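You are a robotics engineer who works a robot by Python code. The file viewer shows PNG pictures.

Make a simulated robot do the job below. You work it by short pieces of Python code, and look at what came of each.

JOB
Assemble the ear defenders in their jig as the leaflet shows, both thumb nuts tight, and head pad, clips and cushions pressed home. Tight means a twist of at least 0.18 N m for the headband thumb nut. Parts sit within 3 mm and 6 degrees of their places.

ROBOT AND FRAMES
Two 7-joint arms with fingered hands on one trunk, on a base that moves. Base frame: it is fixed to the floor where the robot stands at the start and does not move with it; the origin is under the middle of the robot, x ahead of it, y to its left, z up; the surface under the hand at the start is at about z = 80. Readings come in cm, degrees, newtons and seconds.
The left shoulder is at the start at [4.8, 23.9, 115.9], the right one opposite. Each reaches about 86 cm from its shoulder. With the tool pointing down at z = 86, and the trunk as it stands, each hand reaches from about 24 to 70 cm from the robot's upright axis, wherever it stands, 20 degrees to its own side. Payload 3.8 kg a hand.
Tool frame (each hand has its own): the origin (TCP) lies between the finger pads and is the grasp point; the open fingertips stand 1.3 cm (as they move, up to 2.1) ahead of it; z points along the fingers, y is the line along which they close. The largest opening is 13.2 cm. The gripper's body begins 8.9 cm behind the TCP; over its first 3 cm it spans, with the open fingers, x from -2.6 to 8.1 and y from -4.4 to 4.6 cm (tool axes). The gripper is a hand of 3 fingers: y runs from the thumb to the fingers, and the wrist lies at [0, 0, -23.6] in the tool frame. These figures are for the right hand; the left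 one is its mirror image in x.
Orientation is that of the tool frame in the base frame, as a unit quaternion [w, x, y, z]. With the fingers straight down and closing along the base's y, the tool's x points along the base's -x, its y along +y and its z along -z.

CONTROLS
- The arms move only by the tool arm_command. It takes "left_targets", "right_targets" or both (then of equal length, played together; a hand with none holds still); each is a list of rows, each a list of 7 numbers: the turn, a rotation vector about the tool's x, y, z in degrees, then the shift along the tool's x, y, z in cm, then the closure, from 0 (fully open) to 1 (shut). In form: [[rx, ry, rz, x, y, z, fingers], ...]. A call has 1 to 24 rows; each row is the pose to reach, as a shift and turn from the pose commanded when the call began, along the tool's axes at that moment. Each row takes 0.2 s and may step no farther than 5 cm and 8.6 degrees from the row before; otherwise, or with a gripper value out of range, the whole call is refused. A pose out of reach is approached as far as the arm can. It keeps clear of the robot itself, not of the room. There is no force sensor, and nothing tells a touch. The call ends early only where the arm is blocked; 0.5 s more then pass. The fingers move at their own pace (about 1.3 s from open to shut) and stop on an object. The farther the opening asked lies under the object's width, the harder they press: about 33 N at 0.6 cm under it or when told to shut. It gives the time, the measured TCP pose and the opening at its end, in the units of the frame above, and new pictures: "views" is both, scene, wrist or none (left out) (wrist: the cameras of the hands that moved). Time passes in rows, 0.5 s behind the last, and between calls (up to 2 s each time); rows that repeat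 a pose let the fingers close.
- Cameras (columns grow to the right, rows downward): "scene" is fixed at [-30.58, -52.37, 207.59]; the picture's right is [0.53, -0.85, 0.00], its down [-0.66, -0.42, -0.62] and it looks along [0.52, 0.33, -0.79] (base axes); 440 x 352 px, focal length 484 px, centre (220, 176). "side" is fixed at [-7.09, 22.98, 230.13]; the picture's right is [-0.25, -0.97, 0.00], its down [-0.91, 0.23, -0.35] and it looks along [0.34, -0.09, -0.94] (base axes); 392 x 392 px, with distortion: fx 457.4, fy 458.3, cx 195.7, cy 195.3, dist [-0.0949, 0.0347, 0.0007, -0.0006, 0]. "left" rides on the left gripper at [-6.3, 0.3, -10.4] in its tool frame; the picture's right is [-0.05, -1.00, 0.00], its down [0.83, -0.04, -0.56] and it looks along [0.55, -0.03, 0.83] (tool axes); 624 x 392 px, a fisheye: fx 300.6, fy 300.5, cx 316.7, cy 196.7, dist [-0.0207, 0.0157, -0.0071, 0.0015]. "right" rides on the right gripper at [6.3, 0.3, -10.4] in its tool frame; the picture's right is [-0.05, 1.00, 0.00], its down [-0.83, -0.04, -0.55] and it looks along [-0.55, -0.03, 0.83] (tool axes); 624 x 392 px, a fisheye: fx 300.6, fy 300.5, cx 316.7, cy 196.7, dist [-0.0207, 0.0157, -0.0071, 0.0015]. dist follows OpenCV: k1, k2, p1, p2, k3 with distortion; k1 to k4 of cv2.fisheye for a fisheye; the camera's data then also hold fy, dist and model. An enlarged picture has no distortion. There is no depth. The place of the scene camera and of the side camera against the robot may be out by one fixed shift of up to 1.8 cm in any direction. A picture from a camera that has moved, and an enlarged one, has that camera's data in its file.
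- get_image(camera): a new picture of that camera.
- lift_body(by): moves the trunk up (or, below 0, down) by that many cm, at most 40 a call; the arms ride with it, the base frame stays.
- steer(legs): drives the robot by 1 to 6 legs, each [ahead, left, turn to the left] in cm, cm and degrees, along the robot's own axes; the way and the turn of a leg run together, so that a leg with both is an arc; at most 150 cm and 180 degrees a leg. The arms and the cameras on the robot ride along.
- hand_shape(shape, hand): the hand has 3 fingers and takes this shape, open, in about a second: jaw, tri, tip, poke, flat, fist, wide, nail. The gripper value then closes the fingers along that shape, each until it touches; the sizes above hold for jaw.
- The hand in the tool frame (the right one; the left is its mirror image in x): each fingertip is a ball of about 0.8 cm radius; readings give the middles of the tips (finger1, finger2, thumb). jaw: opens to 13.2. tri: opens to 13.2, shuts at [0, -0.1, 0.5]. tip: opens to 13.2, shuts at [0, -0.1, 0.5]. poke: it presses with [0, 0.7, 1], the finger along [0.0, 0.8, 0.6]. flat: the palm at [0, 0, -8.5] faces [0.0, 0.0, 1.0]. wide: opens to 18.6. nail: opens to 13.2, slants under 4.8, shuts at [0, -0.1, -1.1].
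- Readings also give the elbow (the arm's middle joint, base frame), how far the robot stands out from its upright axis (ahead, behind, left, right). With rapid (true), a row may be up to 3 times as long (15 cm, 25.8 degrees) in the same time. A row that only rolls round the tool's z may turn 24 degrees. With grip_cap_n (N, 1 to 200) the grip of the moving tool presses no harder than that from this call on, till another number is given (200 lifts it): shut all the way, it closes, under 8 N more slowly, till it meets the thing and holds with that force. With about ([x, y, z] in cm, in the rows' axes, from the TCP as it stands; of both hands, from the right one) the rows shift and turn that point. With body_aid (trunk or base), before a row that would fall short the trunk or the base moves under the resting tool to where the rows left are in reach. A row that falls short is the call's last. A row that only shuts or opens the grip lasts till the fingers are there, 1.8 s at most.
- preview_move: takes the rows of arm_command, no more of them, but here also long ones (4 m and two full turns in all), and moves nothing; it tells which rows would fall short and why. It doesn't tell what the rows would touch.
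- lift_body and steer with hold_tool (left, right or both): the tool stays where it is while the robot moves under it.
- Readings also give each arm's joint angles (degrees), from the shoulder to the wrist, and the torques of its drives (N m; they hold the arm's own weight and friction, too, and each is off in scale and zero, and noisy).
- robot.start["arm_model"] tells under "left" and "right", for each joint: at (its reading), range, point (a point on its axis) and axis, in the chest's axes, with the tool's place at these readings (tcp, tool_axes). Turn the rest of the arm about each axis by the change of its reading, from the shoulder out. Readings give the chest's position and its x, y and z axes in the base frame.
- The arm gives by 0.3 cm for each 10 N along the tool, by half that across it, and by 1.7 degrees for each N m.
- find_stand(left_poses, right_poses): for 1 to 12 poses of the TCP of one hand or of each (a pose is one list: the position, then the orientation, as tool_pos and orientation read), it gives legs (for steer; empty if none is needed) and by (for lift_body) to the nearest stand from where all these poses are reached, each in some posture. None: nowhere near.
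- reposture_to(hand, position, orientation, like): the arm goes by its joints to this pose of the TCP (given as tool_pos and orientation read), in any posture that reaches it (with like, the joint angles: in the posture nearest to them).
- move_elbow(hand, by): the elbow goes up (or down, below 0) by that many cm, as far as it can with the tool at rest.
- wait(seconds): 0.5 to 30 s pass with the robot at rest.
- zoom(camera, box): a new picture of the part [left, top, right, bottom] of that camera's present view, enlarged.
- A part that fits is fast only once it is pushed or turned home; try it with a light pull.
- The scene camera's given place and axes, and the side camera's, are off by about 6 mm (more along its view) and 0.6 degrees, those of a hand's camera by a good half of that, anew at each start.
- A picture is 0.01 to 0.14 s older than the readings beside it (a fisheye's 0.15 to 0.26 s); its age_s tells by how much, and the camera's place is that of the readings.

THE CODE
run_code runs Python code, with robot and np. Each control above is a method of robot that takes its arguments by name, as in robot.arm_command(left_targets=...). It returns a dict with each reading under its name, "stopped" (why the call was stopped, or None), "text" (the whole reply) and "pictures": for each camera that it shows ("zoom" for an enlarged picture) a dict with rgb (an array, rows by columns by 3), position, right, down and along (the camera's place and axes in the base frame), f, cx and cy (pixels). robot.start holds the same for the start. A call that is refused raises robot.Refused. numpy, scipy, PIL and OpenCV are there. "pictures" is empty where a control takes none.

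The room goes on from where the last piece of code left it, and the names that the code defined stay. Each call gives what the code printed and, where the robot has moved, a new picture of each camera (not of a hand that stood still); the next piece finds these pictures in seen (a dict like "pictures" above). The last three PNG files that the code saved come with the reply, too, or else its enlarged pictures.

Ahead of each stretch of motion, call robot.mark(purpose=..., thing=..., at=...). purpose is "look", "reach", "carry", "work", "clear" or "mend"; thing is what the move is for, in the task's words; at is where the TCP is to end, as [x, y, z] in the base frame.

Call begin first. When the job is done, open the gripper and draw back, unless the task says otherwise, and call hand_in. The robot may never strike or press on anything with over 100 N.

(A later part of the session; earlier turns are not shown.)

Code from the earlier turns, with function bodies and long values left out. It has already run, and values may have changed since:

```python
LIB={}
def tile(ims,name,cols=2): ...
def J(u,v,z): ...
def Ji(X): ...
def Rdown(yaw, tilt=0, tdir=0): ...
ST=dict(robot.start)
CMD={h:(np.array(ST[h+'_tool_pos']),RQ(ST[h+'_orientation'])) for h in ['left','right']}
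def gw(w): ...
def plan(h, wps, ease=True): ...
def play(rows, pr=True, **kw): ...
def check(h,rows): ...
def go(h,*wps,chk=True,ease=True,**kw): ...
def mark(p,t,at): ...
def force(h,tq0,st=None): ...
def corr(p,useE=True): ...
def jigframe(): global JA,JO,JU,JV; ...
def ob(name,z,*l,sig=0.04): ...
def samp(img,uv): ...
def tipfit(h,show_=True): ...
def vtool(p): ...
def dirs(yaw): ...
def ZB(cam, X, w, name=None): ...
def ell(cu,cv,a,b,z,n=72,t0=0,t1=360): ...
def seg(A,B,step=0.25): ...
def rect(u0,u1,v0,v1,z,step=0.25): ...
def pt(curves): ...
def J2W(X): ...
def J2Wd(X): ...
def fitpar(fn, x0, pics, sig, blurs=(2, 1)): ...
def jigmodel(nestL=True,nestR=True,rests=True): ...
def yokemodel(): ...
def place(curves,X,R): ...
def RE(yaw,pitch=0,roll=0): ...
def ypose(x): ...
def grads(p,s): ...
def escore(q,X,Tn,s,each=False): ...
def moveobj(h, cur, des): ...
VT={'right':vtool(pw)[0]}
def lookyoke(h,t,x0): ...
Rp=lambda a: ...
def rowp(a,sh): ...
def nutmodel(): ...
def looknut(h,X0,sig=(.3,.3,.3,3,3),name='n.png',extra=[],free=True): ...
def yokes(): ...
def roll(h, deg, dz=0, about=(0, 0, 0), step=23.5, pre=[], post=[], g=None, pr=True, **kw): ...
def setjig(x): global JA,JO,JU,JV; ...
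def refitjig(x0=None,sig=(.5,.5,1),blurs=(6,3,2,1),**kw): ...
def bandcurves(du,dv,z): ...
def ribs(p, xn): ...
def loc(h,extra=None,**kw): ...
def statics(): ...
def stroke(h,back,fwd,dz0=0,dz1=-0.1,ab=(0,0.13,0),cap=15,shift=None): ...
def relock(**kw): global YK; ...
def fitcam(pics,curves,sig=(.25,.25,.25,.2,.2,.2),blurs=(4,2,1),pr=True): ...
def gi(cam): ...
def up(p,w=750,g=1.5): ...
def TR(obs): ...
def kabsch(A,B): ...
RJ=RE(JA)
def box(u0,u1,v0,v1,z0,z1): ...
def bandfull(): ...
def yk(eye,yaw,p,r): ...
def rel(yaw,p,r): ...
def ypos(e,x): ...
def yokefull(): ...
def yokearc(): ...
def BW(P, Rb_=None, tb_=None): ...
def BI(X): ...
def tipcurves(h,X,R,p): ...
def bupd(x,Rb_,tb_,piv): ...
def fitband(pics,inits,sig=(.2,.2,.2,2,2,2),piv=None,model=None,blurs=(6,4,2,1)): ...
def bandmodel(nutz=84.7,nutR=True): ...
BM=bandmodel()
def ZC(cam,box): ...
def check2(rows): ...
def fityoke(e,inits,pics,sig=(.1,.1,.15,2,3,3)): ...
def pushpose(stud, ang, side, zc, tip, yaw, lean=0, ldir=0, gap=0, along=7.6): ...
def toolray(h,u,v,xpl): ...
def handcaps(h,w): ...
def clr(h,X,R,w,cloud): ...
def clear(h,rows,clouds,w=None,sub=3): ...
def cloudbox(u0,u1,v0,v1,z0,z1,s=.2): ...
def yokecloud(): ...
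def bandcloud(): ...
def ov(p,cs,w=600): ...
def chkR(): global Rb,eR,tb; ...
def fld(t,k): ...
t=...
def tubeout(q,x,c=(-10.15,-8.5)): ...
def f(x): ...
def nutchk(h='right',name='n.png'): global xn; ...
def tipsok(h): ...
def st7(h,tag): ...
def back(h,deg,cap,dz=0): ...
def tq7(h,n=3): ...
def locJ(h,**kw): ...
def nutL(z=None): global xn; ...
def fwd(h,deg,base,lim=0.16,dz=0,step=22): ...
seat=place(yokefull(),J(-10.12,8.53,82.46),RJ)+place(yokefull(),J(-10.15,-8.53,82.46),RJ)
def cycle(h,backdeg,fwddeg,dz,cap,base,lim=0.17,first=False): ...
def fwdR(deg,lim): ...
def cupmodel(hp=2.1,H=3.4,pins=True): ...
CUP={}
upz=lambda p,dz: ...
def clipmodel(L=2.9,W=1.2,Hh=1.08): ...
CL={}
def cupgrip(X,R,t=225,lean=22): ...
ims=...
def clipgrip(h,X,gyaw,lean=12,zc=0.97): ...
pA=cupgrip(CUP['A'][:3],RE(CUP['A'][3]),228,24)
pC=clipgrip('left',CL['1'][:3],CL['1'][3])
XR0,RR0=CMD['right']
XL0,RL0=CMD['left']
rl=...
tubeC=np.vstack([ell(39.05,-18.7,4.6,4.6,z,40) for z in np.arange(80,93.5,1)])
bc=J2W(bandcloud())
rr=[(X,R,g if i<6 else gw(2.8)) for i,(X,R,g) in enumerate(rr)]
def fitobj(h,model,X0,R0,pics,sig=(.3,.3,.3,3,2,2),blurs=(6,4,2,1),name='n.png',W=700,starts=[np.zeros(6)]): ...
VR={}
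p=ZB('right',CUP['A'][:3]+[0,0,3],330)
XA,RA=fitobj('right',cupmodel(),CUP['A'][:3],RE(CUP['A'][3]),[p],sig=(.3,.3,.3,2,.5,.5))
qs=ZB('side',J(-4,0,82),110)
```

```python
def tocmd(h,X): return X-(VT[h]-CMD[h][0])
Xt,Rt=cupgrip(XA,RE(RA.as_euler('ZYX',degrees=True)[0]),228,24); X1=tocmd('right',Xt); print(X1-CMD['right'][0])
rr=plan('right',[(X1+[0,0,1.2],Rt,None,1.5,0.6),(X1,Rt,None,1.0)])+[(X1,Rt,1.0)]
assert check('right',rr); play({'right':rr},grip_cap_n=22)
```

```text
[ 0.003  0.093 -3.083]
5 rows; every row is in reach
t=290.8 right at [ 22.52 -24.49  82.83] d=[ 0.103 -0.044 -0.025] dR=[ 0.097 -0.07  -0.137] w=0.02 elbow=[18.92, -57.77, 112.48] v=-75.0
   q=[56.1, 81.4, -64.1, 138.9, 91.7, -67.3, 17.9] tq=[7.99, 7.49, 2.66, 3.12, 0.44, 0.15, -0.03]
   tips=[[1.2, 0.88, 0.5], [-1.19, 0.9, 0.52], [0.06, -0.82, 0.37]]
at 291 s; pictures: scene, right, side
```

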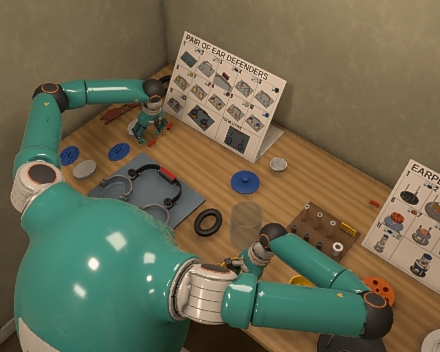

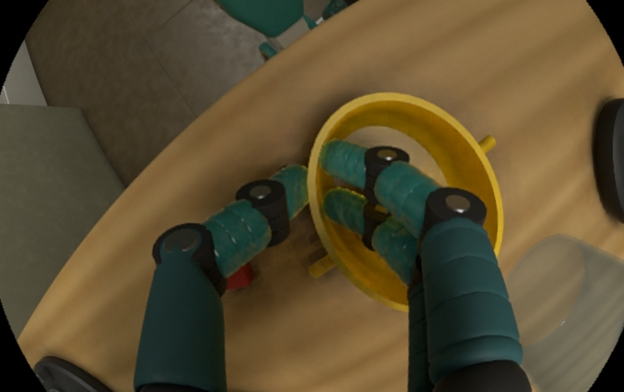

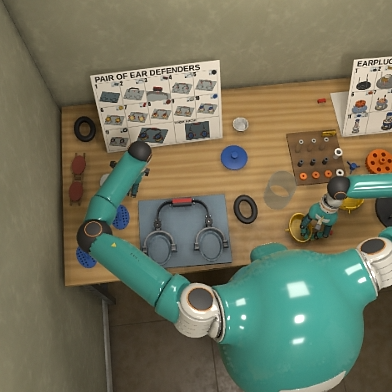

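```python
p=ZB('right',XA+[0,0,3],380); pz=ZB('right',CMD['right'][0],150)
XA,RA=fitobj('right',cupmodel(),XA,RA,[p,pz],sig=(.2,.2,.2,2,1,1))
```

```text
score 640 at [ 26.034 -22.266  80.265] J [ -6.709 -38.785  80.265] ypr [-7.902 -0.23   0.628]
  in tool [-1.992  3.977  2.061] tool vs cmd [ 0.24  -0.14   0.102]
at 291 s; pictures: n.png
```

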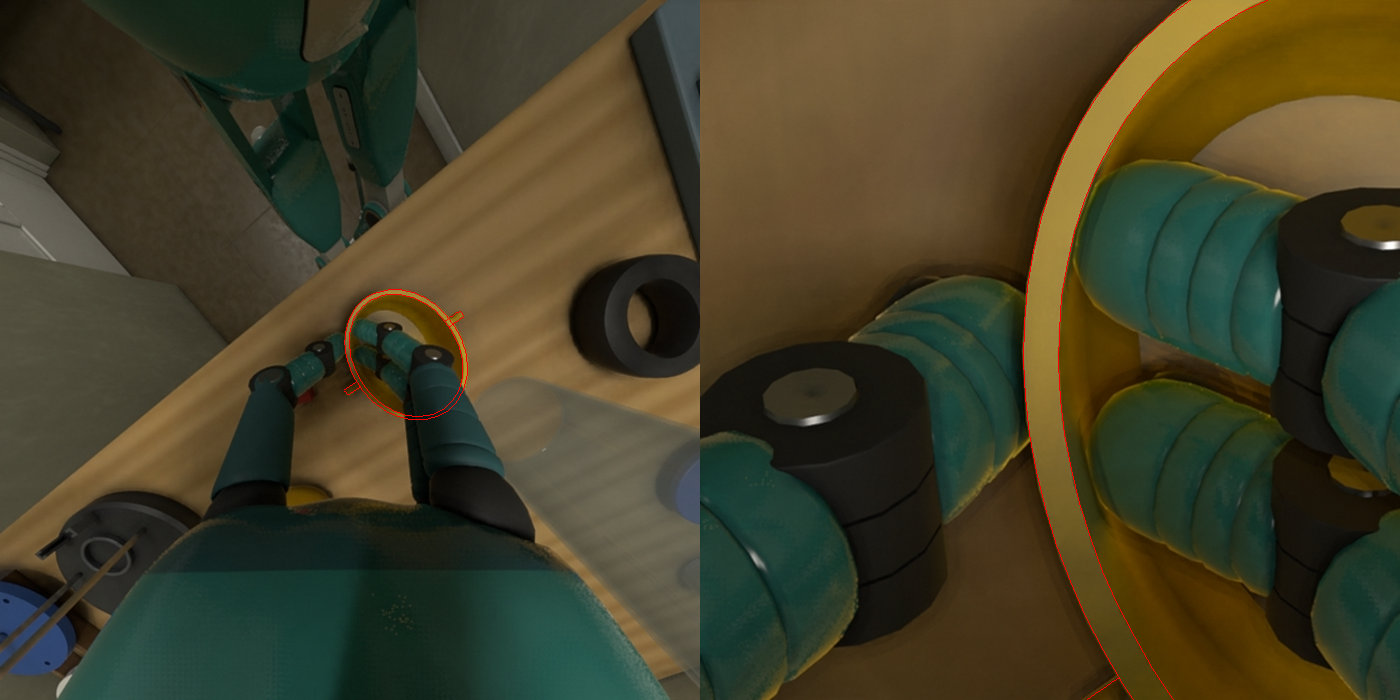

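```python
def held(h,X,R): return VR[h].inv().apply(X-VT[h]), VR[h].inv()*R
def toolfor(rel,X,R):
    Rt=R*rel[1].inv(); return X-Rt.apply(rel[0]),Rt
relA=held('right',XA,RE(RA.as_euler('ZYX',degrees=True)[0]))
NR_=J(-10.15,-8.5,81.11); NL_=J(-10.13,8.55,81.11)
X0,R0=CMD['right']; Xh,Rh=toolfor(relA,NR_+[0,0,2.3],RJ)
rr=plan('right',[(X0+[0,0,5.8],R0,1.0,2,2.5),(Xh+[0,-0.5,2.8],Rh,1.0,3.8,2),(Xh,Rh,1.0,1.2)])
assert check('right',rr)
cc=np.vstack([ell(0,0,5,3.8,3.4),ell(0,0,4.1,2.9,0),[[0,5.3,2],[0,-5.3,2]]])
print(min(np.linalg.norm((X+R.apply(relA[0]+relA[1].apply(cc)))[:,:2]-[39.05,-18.7],axis=1).min() for X,R,g in rr)-4.6, [round(Ji(X+R.apply(relA[0]))[1],1) for X,R,g in rr],[round((X+R.apply(relA[0]))[2],1) for X,R,g in rr])
mark('carry','cup',Xh-[0,0,2.3]); play({'right':rr})
```

```text
14 rows; every row is in reach
3.4677707859787237 [np.float64(-38.7), np.float64(-38.7), np.float64(-38.3), np.float64(-35.3), np.float64(-31.7), np.float64(-28.0), np.float64(-24.4), np.float64(-20.8), np.float64(-17.2), np.float64(-13.6), np.float64(-10.0), np.float64(-8.8), np.float64(-8.6), np.float64(-8.5)] [np.float64(81.3), np.float64(83.2), np.float64(85.1), np.float64(86.0), np.float64(86.0), np.float64(86.1), np.float64(86.1), np.float64(86.1), np.float64(86.1), np.float64(86.2), np.float64(86.2), np.float64(85.1), np.float64(84.0), np.float64(83.4)]
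t=294.1 right at [24.47  6.06 86.08] d=[ 0.197  0.108 -0.022] dR=[-0.043 -0.188 -0.122] w=0.03 elbow=[36.12, -30.19, 105.72] v=-44.9
   q=[83.0, 24.1, -72.0, 113.3, 84.6, -75.2, 56.3] tq=[14.22, 2.93, 5.46, 2.88, 0.32, 0.44, -0.05]
   tips=[[1.2, 0.88, 0.5], [-1.19, 0.9, 0.52], [0.03, -0.63, 0.3]]
at 294 s; pictures: scene, right, side
```

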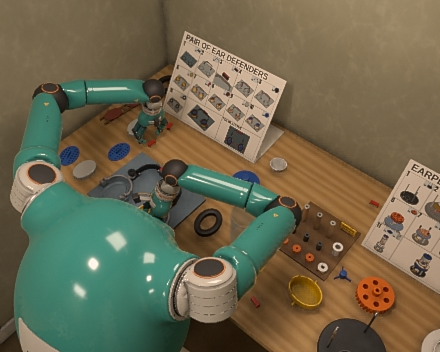

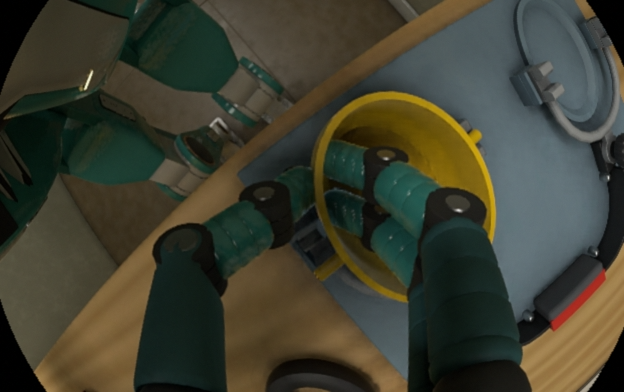

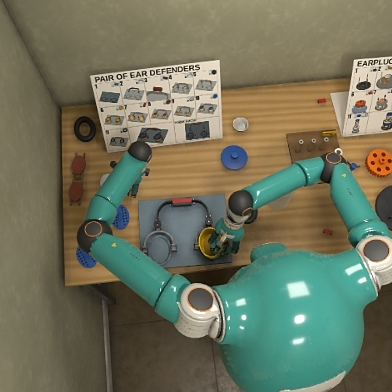

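```python
def seatcurves(): return [J2W(c) for c in bandmodel(84.75)+[ell(-2.3,8.55,1.183,1.183,84.75,60)]]+place(yokefull()[1:],J(-10.13,8.55,82.44),RJ)+place(yokefull()[1:],J(-10.15,-8.5,82.46),RJ)
def locS(h,**kw): return loc(h,seatcurves(),**kw)
def lookcup(h,rel,N,**kw):
    ps=locS(h,**kw); VR[h]=vtool(ps[0])[1]; X=VT[h]+VR[h].apply(rel[0]); R=VR[h]*rel[1]
    p=ZB(h,X+[0,0,3],270); qs=ZB('side',X+[0,0,2],50); qc=ZB('scene',X+[0,0,2],55)
    X,R=fitobj(h,cupmodel(),X,R,[p,qs,qc],sig=(.2,.2,.2,2,2,2),name=None); print('off nest',Ji(X)-Ji(N),'ypr in jig',(RJ.inv()*R).as_euler('ZYX',degrees=True))
    tile([ov(q,place(cupmodel(),X,R)+seatcurves()+jigmodel(),650) for q in (p,qs,qc)],'m.png',3); return X,R
XA,RA=lookcup('right',relA,NR_,nestR=False)
```

```text
cam fit [ 0.009 -0.297  0.009 -0.156 -0.147 -0.182] score 1812 tool [24.277  5.966 86.235] vs cmd [0.004 0.014 0.134] [-0.232 -0.098  0.2  ]
score 1200 at [27.493  8.091 83.08 ] J [-10.359  -8.613  83.08 ] ypr [-6.679  3.899 -7.423]
  in tool [-2.085  3.755  2.524] tool vs cmd [0.004 0.014 0.134]
off nest [-0.209 -0.113  1.97 ] ypr in jig [ 2.972  3.899 -7.423]
at 294 s; pictures: m.png
```

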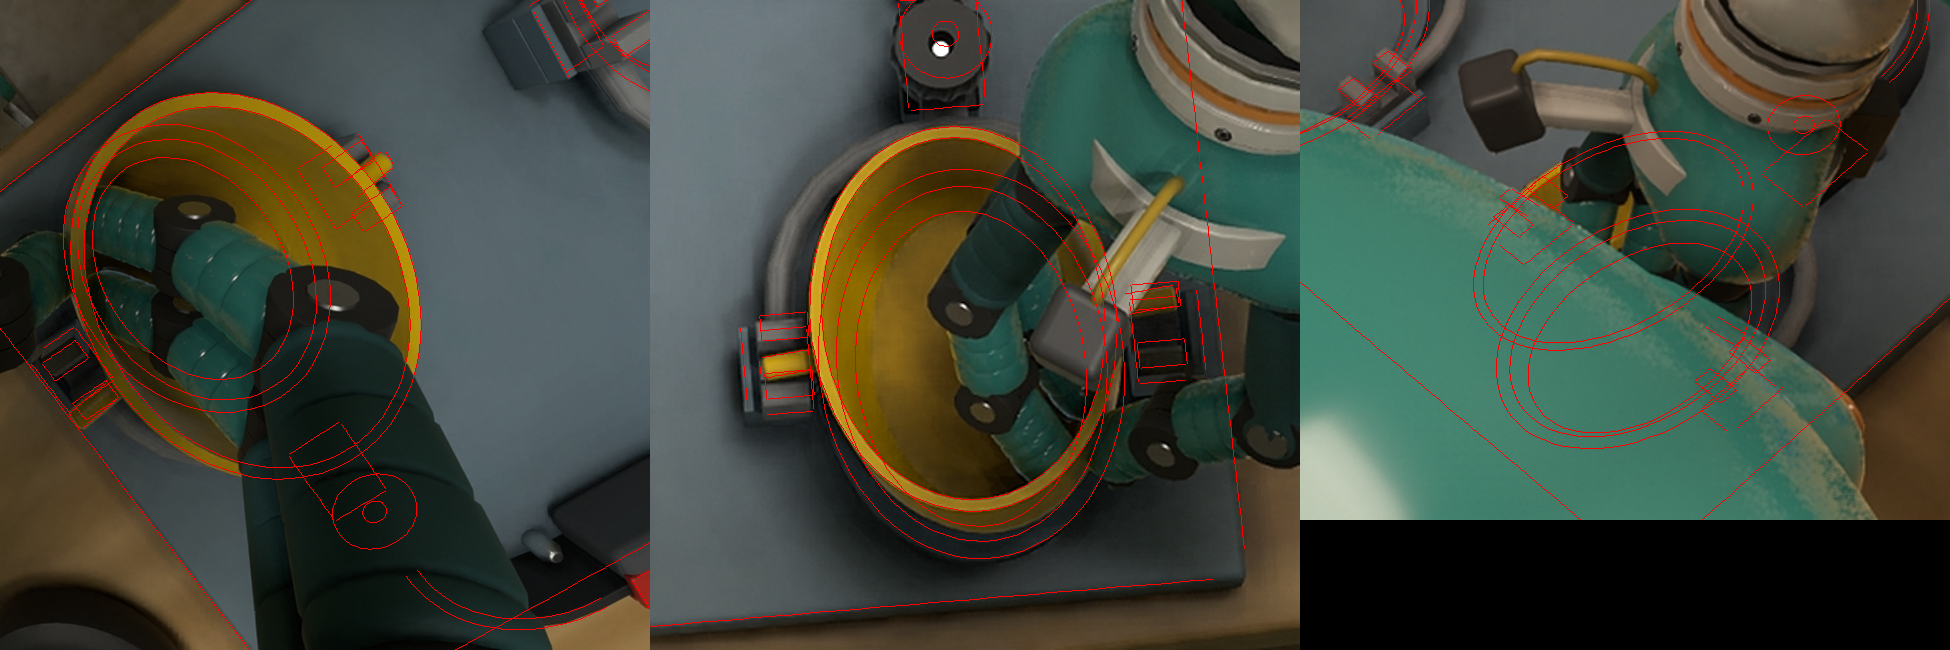

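```python
def moveheld(h,cur,des):
    dR=des[1]*cur[1].inv(); X0,R0=CMD[h]; Xv=VT[h]; return X0+(des[0]+dR.apply(Xv-cur[0])-Xv), dR*R0
relA=held('right',XA,RA)
X1,R1=moveheld('right',(XA,RA),(NR_+[0,0,1.35],RJ)); print(X1-CMD['right'][0])
go('right',(X1,R1,1.0,0.4))
```

```text
[-0.146 -0.074 -1.174]
4 rows; every row is in reach
t=295.3 right at [24.22  6.18 84.92] d=[ 0.093  0.302 -0.008] dR=[-0.02  -0.026 -0.071] w=0.03 elbow=[34.74, -32.59, 103.92] v=-47.5
   q=[78.7, 27.4, -73.5, 120.7, 72.7, -69.7, 61.3] tq=[14.37, 2.39, 3.99, 2.98, 0.19, 0.38, -0.04]
   tips=[[1.2, 0.88, 0.5], [-1.19, 0.9, 0.52], [0.03, -0.63, 0.3]]
at 295 s; pictures: scene, right, side
```

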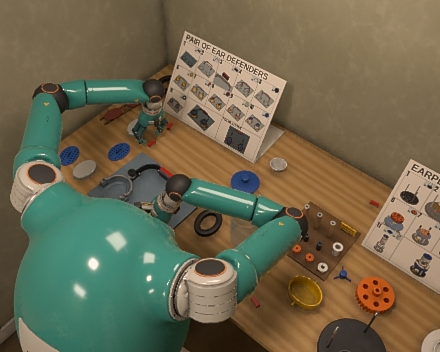

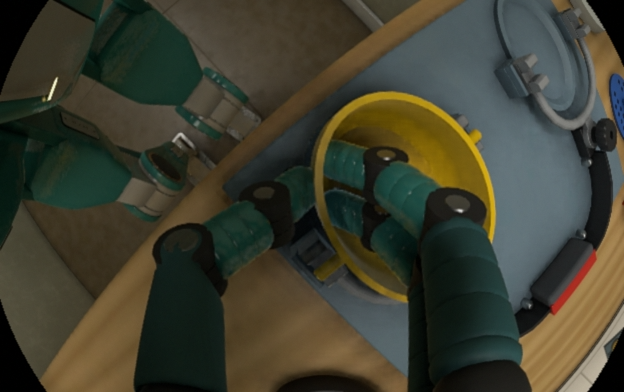

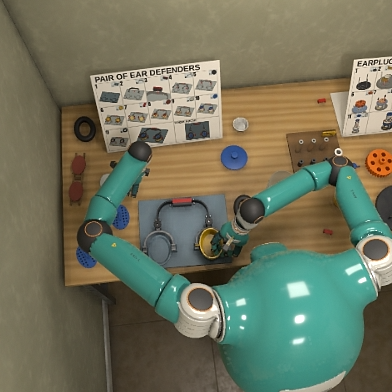

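```python
XA,RA=lookcup('right',relA,NR_,nestR=False); print([Ji(XA+RA.apply([0,s*4.7,2.05])) for s in (1,-1)])
```

```text
cam fit [ 0.138 -0.198  0.044 -0.064 -0.489 -0.213] score 2070 tool [24.075  5.953 84.995] vs cmd [-0.052  0.074  0.067] [-0.477  0.337  0.213]
score 1234 at [27.648  8.205 82.319] J [-10.226  -8.475  82.319] ypr [-9.366 -0.078 -0.806]
  in tool [-2.116  3.744  2.55 ] tool vs cmd [-0.052  0.074  0.067]
off nest [-0.076  0.025  1.209] ypr in jig [ 0.285 -0.078 -0.806]
[array([-10.252,  -3.747,  84.302]), array([-10.205, -13.146,  84.435])]
at 295 s; pictures: m.png
```

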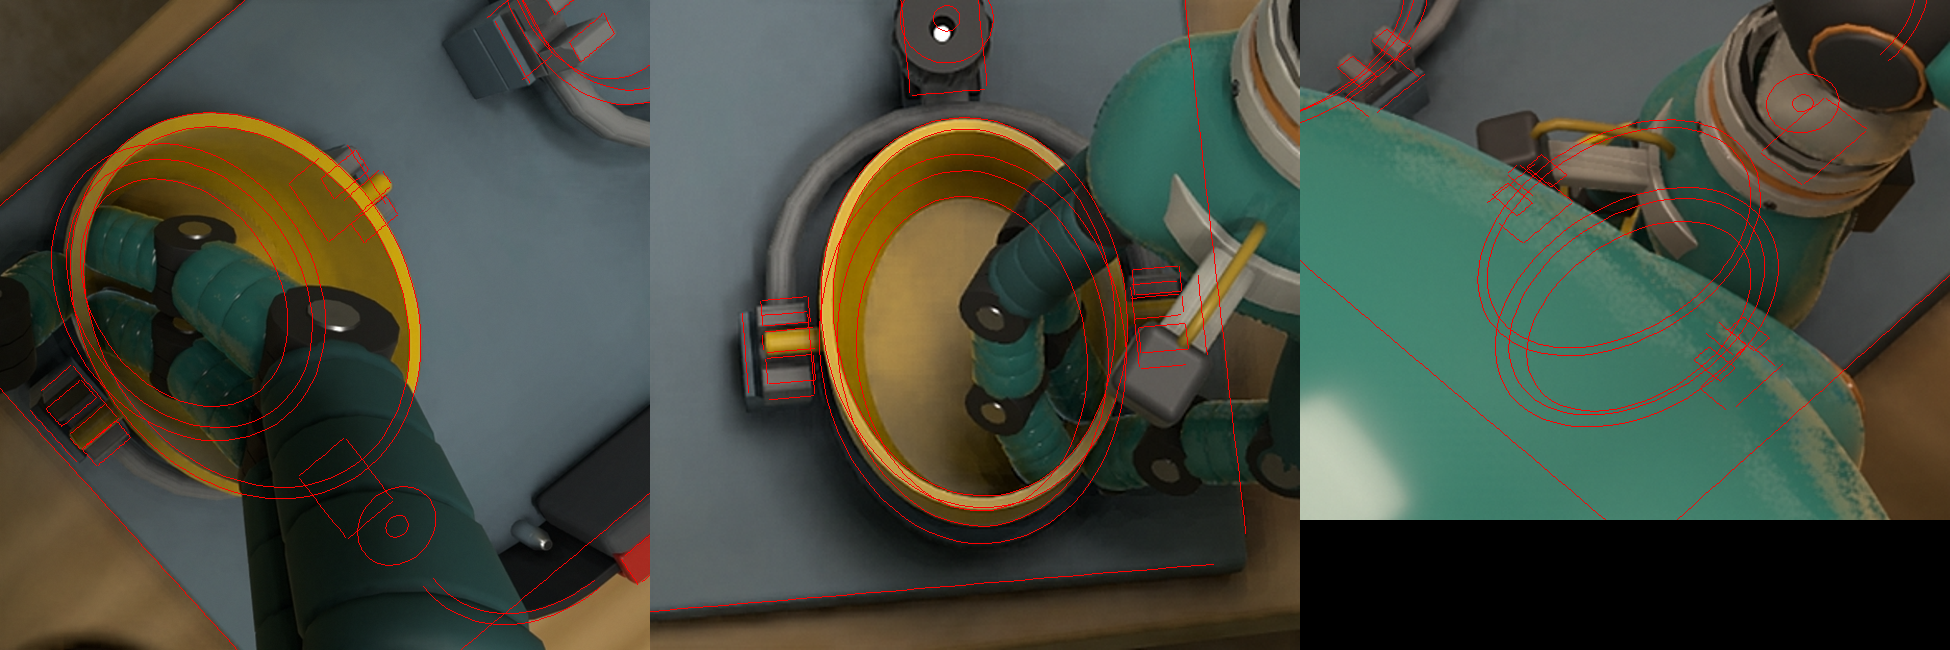

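```python
X1,R1=moveheld('right',(XA,RA),(NR_+RJ.apply([-0.02,0,0.02]),RJ)); tq0=list(ST['right_joint torques'])
go('right',(X1,R1,1.0,0.35)); print(force('right',tq0))
```

```text
5 rows; every row is in reach
t=296.6 right at [24.16  5.78 83.84] d=[-0.004 -0.045  0.136] dR=[-0.171 -0.262  0.298] w=0.09 elbow=[34.38, -33.2, 103.01] v=-48.2
   q=[77.1, 27.9, -74.5, 120.5, 70.9, -68.4, 60.2] tq=[12.55, 2.94, 3.07, 2.79, 0.18, 0.41, -0.08]
   tips=[[1.2, 0.88, 0.5], [-1.19, 0.9, 0.52], [0.03, -0.63, 0.3]]
[ 0.366 -0.589  4.163 -0.277 -0.102 -0.017]
at 297 s; pictures: scene, right, side
```

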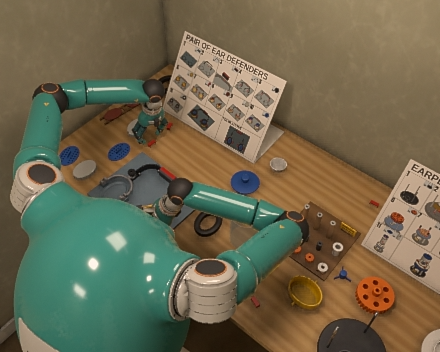

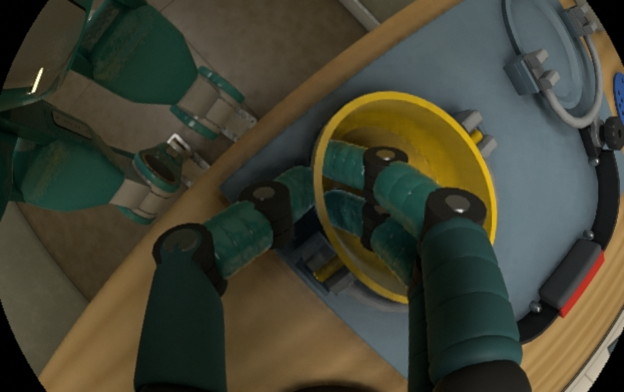

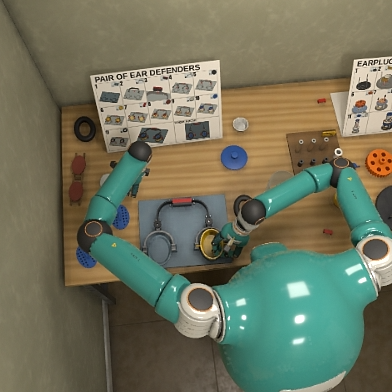

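```python
XA,RA=lookcup('right',relA,NR_,nestR=False); print([Ji(XA+RA.apply([0,s*4.7,2.05])) for s in (1,-1)])
```

```text
cam fit [-0.078 -0.246  0.081 -0.126 -0.046 -0.154] score 2134 tool [24.049  5.751 83.833] vs cmd [-0.115 -0.073  0.129] [-0.356 -0.093  0.471]
score 1270 at [27.644  7.982 81.356] J [-10.192  -8.696  81.356] ypr [-9.779 -0.905 -0.135]
  in tool [-2.097  3.721  2.406] tool vs cmd [-0.115 -0.073  0.129]
off nest [-0.042 -0.196  0.246] ypr in jig [-0.128 -0.905 -0.135]
[array([-10.213,  -3.991,  83.395]), array([-10.235, -13.391,  83.417])]
at 297 s; pictures: m.png
```

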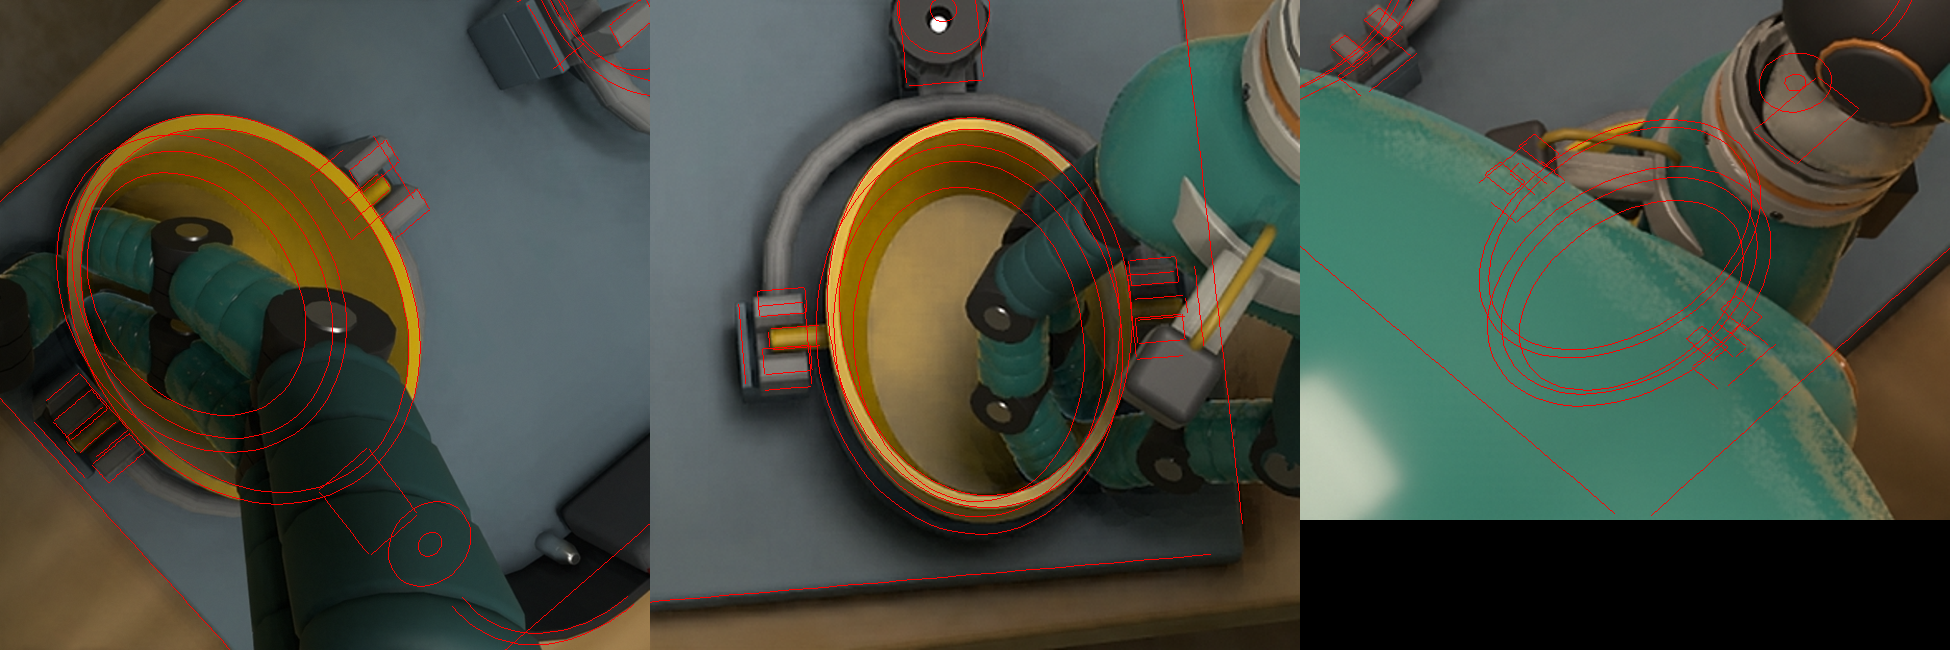

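```python
X0,R0=CMD['right']; X1=X0+RJ.apply([0.02,0.22,-0.03])
play({'right':[((X0+X1)/2,R0,1.0),(X1,R0,1.0),(X1,R0,1.0),(X1,R0,gw(2.4))]})
```

```text
t=298.4 right at [24.33  5.91 83.54] d=[ 0.109 -0.128 -0.134] dR=[-0.231 -0.117  0.336] w=2.5 elbow=[34.39, -33.29, 103.0] v=-48.3
   q=[77.0, 27.7, -74.6, 120.1, 70.8, -68.3, 60.0] tq=[13.45, 1.22, 4.64, 3.58, 0.25, 0.47, -0.09]
   tips=[[1.19, 1.93, 0.47], [-1.22, 1.91, 0.48], [-0.05, -2.05, 0.43]]
at 298 s; pictures: scene, right, side
```

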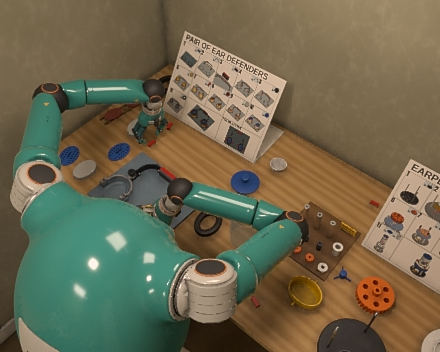

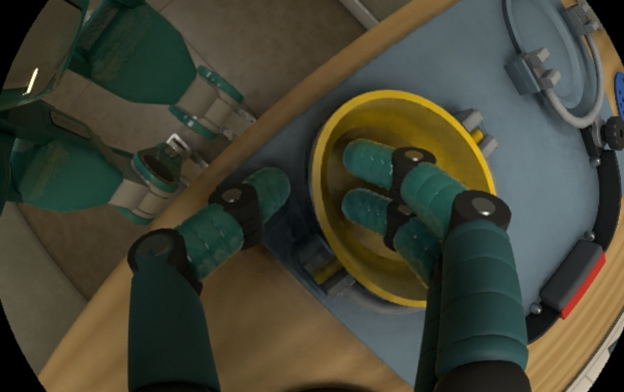

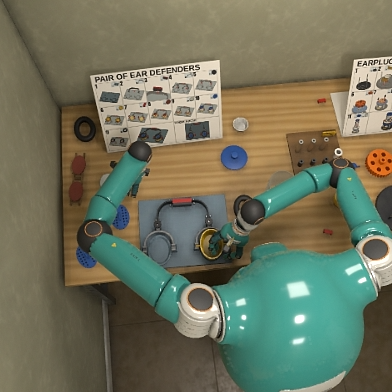

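```python
XA,RA=lookcup('right',held('right',XA,RA),NR_,nestR=False); print([Ji(XA+RA.apply([0,s*4.7,2.05])) for s in (1,-1)])
```

```text
cam fit [-0.104 -0.191  0.019 -0.084 -0.144 -0.1  ] score 2094 tool [24.132  5.844 83.637] vs cmd [-0.088 -0.194 -0.037] [-0.396 -0.093  0.464]
score 1199 at [27.675  8.039 81.329] J [-10.171  -8.634  81.329] ypr [-9.994 -0.953 -0.251]
  in tool [-2.009  3.686  2.251] tool vs cmd [-0.088 -0.194 -0.037]
off nest [-0.021 -0.134  0.219] ypr in jig [-0.343 -0.953 -0.251]
[array([-10.177,  -3.925,  83.359]), array([-10.234, -13.325,  83.4  ])]
at 298 s; pictures: m.png
```

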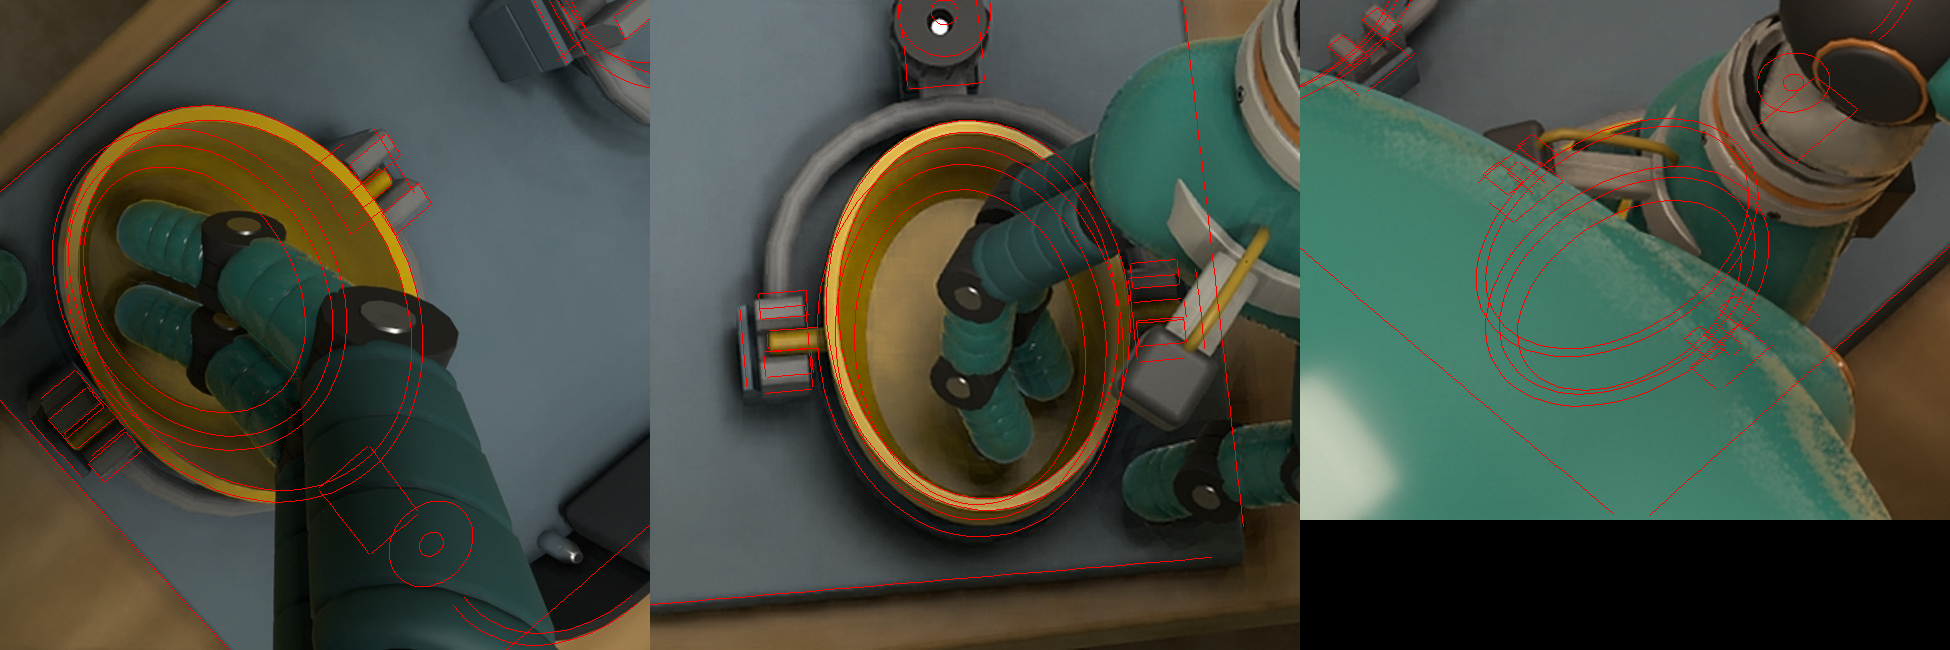

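```python
relA2=relA
pB=cupgrip(CUP['B'][:3]+[0,0,0.08],RE(CUP['B'][3]),228,24)
X0,R0=CMD['right']
rr=plan('right',[(X0+[0.1,0.1,4.8],R0,gw(2.6),2.5,2),(np.array([23.5,-18,89.]),RE(30)*pA[1],gw(2.8),4.2,6),(pB[0]+[-1,0,4.6],pB[1],gw(2.8),4,1),(pB[0]+[0,0,3.0],pB[1],gw(2.8),1.5)])
def cupcloud(X,R): return X+R.apply(np.vstack([ell(0,0,a,b,z,60) for a,b,z in((5,3.8,3.5),(4.7,3.5,3.5),(5,3.8,2.6),(4.7,3.5,2.6),(4.7,3.5,1.8))]))
ok=check('right',rr); o=clear('right',rr,dict(tube=tubeC,cupA=cupcloud(NR_,RJ),cupB=cupcloud(CUP['B'][:3],RE(CUP['B'][3]))))
assert ok and min(v[0] for v in o.values())>0.3
mark('reach','cup',pB[0]); play({'right':rr})
```

```text
17 rows; every row is in reach
{'tube': (np.float64(4.29), 'cap', 9, 'row', 9.7), 'cupA': (np.float64(0.91), 'cap', 10, 'row', 1.0), 'cupB': (np.float64(1.63), 'cap', 5, 'row', 17.0)}
t=302.4 right at [ 33.48 -45.68  85.98] d=[0.096 0.049 0.01 ] dR=[ 0.118 -0.117  0.049] w=2.96 elbow=[18.82, -57.67, 117.01] v=-74.9
   q=[67.0, 86.8, -67.6, 115.2, 87.4, -95.5, -84.5] tq=[9.96, 9.34, 4.01, 1.15, 0.14, -0.21, 0.0]
   tips=[[1.19, 2.16, 0.52], [-1.27, 2.18, 0.51], [-0.08, -2.35, 0.44]]
at 302 s; pictures: scene, right, side
```

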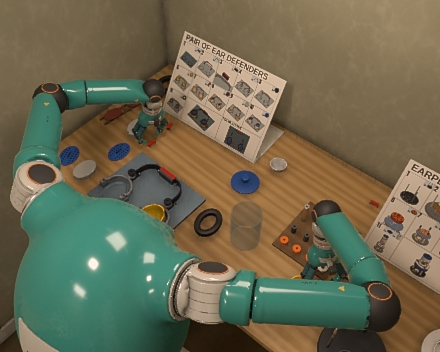

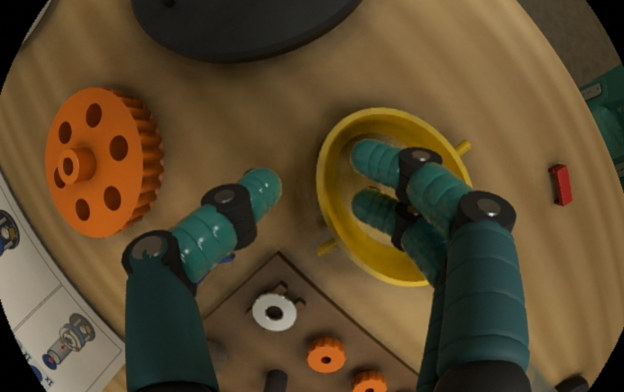

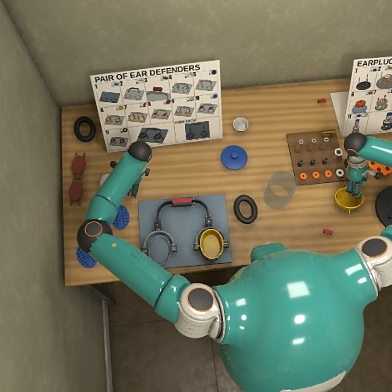

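```python
p=ZB('right',CUP['B'][:3]+[0,0,3],280)
XB,RB=fitobj('right',cupmodel(),CUP['B'][:3],RE(CUP['B'][3]),[p],sig=(.3,.3,.3,2,.5,.5))
qs=ZB('side',NR_+[0,0,2],50); qc=ZB('scene',NR_+[0,0,2],55)
XA,RA=fitobj('right',cupmodel(),XA,RA,[qs,qc],sig=(.1,.1,.1,1,1,1),name='m.png')
```

```text
score 511 at [ 31.606 -41.925  80.332] J [  2.08  -57.233  80.332] ypr [74.618  0.127  0.024]
  in tool [-3.41   4.216  4.769] tool vs cmd [ 0.042 -0.163  0.114]
score 1097 at [27.656  8.113 81.406] J [-10.202  -8.564  81.406] ypr [-10.237  -1.051   0.298]
at 302 s; pictures: n.png, m.png
```

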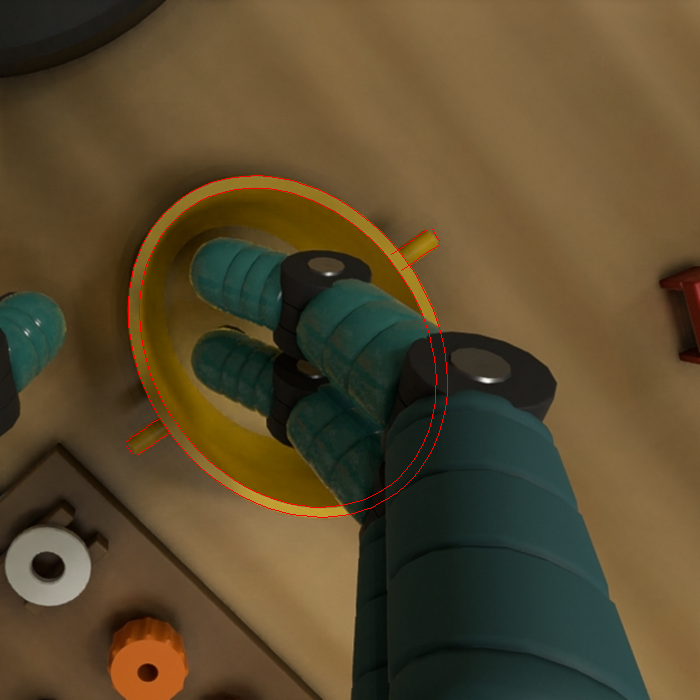

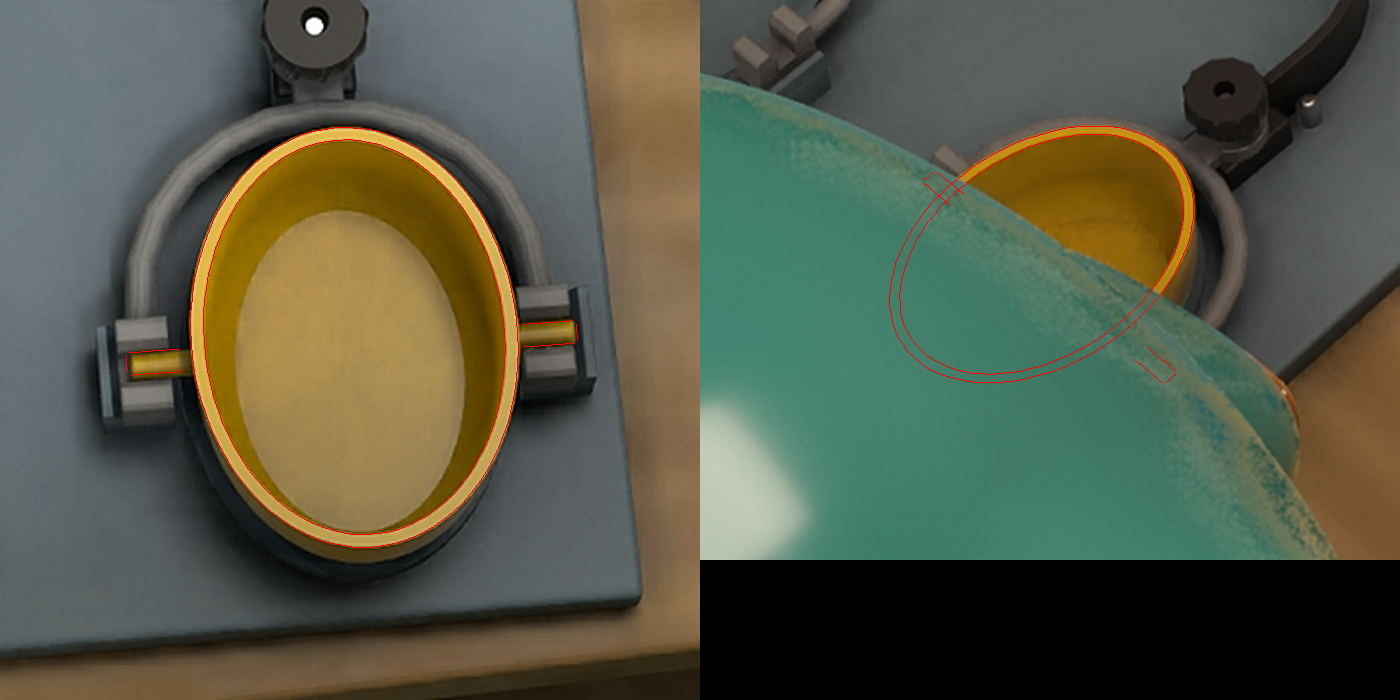

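```python
Xt,Rt=cupgrip(XB,RE(RB.as_euler('ZYX',degrees=True)[0]),228,24); X1=tocmd('right',Xt); print(X1-CMD['right'][0])
rr=plan('right',[(X1+[0,0,1.2],Rt,None,1.5,0.6),(X1,Rt,None,1.0)])+[(X1,Rt,1.0)]
assert check('right',rr); play({'right':rr},grip_cap_n=22)
t=np.array(ST['right_fingertips']); assert (t[:2,1]>0.65).all() and (t[:2,1]<1.2).all()
X0,R0=CMD['right']; Xh,Rh=toolfor(relA2,NL_+[0,0,2.2],RJ); Xm,Rm=toolfor(relA2,np.array([26.0,-19,86.8]),RE(25))
rr=plan('right',[(X0+[-0.5,0.5,6.5],R0,1.0,2,3),(Xm,Rm,1.0,3.8,6),(Xh+[-0.5,-1.0,3.5],Rh,1.0,3.8,2.2),(Xh,Rh,1.0,1.2)])
ok=check('right',rr)
dt=min(np.linalg.norm((X+R.apply(relA2[0]+relA2[1].apply(cc)))[:,:2]-[39.05,-18.7],axis=1).min() for X,R,g in rr)-4.6
print(dt,[(round(Ji(X+R.apply(relA2[0]))[1],1),round((X+R.apply(relA2[0]+relA2[1].apply(cc)))[:,2].min(),1)) for X,R,g in rr]); o=clear('right',rr,dict(tube=tubeC))
```

```text
[ 0.021  0.298 -2.991]
5 rows; every row is in reach
t=305.1 right at [ 33.52 -45.36  83.08] d=[0.115 0.072 0.101] dR=[-0.161 -0.075 -0.253] w=0.0 elbow=[19.86, -57.44, 115.69] v=-74.5
   q=[67.0, 84.8, -70.9, 114.0, 85.2, -92.6, -83.7] tq=[9.93, 8.06, 3.47, 1.24, 0.15, -0.28, -0.14]
   tips=[[1.2, 0.52, 0.48], [-1.22, 0.73, 0.47], [-0.02, -0.88, 0.46]]
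Traceback (most recent call last):
  File "code206", line 4, in <module>
    t=np.array(ST['right_fingertips']); assert (t[:2,1]>0.65).all() and (t[:2,1]<1.2).all()
                                               ^^^^^^^^^^^^^^^^^^^^^^^^^^^^^^^^^^^^^^^^^^^^
AssertionError
at 305 s; pictures: scene, right, side
```

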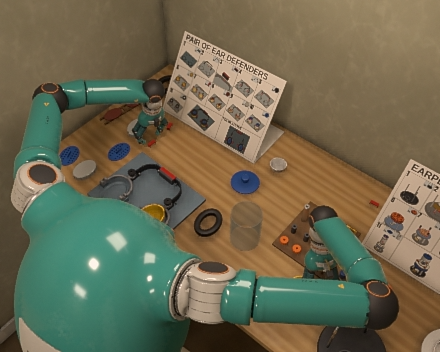

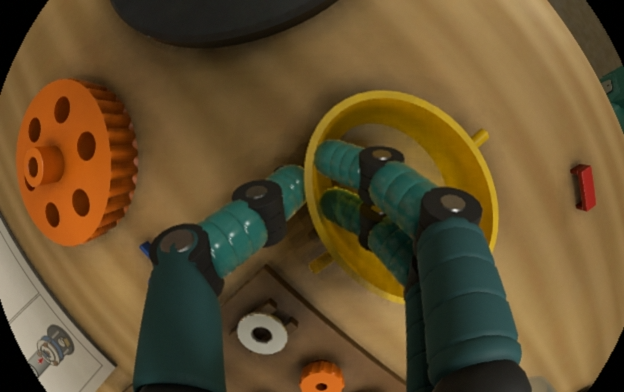

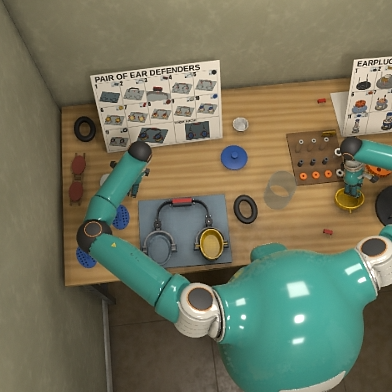

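```python
p=ZB('right',XB+[0,0,3],280); pz=ZB('right',CMD['right'][0],150)
XB,RB=fitobj('right',cupmodel(),XB,RB,[p,pz],sig=(.2,.2,.2,2,1.5,1.5))
```

```text
score 662 at [ 31.565 -41.979  80.212] J [  2.05  -57.293  80.212] ypr [76.316  0.177  1.105]
  in tool [-1.933  3.889  2.457] tool vs cmd [ 0.099 -0.008  0.261]
at 305 s; pictures: n.png
```

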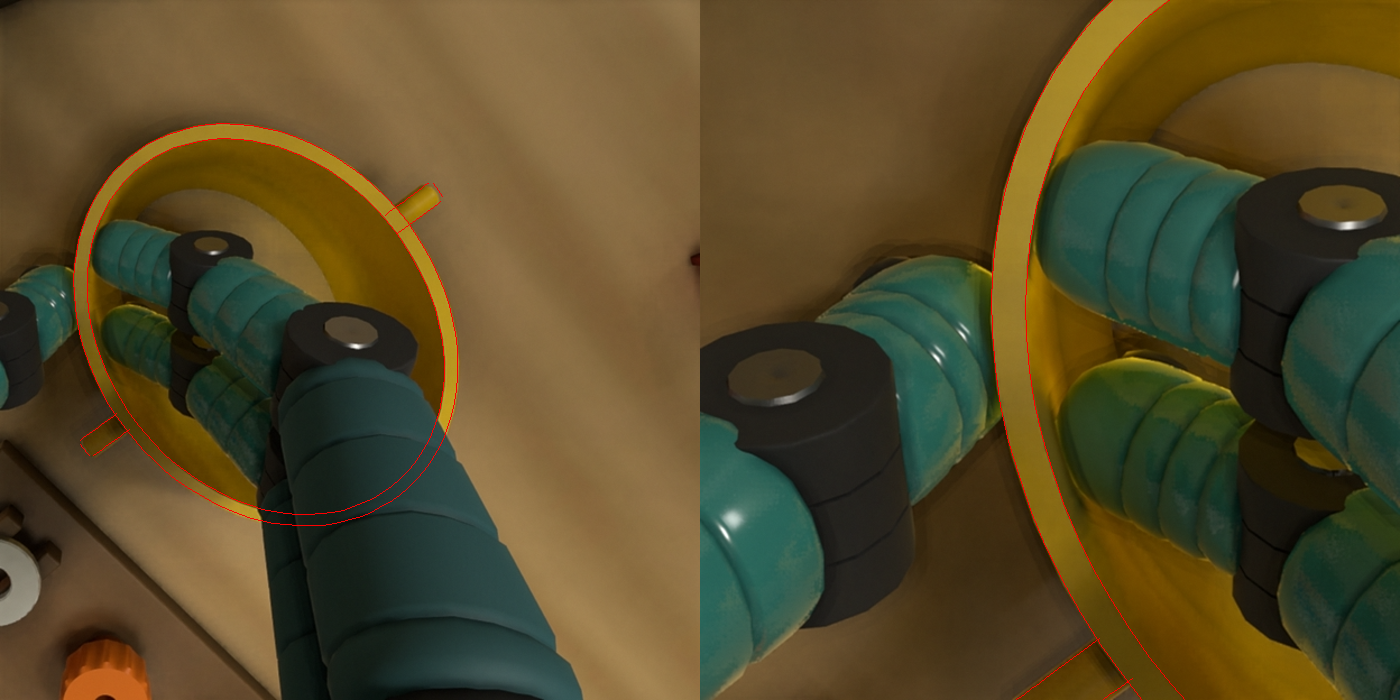

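```python
X0,R0=CMD['right']; X1=X0+[0,0,-0.38]
play({'right':[(X0,R0,gw(1.0)),(X1,R0,gw(1.0)),(X1,R0,1.0)]},grip_cap_n=22)
X0,R0=CMD['right']; relB=(relA2[0],relA2[1]*RE(1.5)); Xh,Rh=toolfor(relB,NL_+[0,0,2.3],RJ); Xm,Rm=toolfor(relB,np.array([26.0,-19,86.9]),RE(25))
rr=plan('right',[(X0+[-0.5,0.5,6.5],R0,1.0,2,3),(Xm,Rm,1.0,3.8,6),(Xh+[-0.5,-1.0,3.5],Rh,1.0,3.8,2.2),(Xh,Rh,1.0,1.2)])
ok=check('right',rr)
dt=min(np.linalg.norm((X+R.apply(relB[0]+relB[1].apply(cc)))[:,:2]-[39.05,-18.7],axis=1).min() for X,R,g in rr)-4.6
print(dt,[(round(float(Ji(X+R.apply(relB[0]))[1]),1),round(float((X+R.apply(relB[0]+relB[1].apply(cc)))[:,2].min()),1)) for X,R,g in rr]); o=clear('right',rr,dict(tube=tubeC))
```

```text
t=307.3 right at [ 33.45 -45.41  82.56] d=[ 0.045  0.022 -0.039] dR=[-0.178  0.039 -0.156] w=0.0 elbow=[19.85, -57.47, 115.54] v=-74.5
   q=[66.6, 84.5, -71.1, 113.9, 84.8, -92.2, -83.5] tq=[10.39, 8.23, 3.76, 0.98, 0.17, -0.23, -0.06]
   tips=[[1.15, 0.69, 0.47], [-1.22, 0.73, 0.47], [-0.08, -0.78, 0.38]]
26 rows; every row is in reach
3.0423394401925004 [(-57.2, 80.1), (-57.1, 82.0), (-56.8, 83.9), (-55.2, 85.4), (-52.1, 85.8), (-48.8, 86.0), (-45.7, 86.2), (-42.6, 86.4), (-39.6, 86.6), (-36.5, 86.8), (-33.2, 86.9), (-29.7, 86.9), (-26.1, 86.9), (-22.6, 86.9), (-19.0, 86.9), (-15.5, 86.9), (-12.0, 86.9), (-8.5, 86.9), (-5.0, 86.9), (-1.5, 86.9), (2.0, 86.9), (5.5, 86.9), (7.6, 86.1), (8.0, 85.1), (8.4, 84.0), (8.5, 83.4)]
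{'tube': (np.float64(4.86), 'cap', 9, 'row', 10.7)}
at 307 s; pictures: scene, right, side
```

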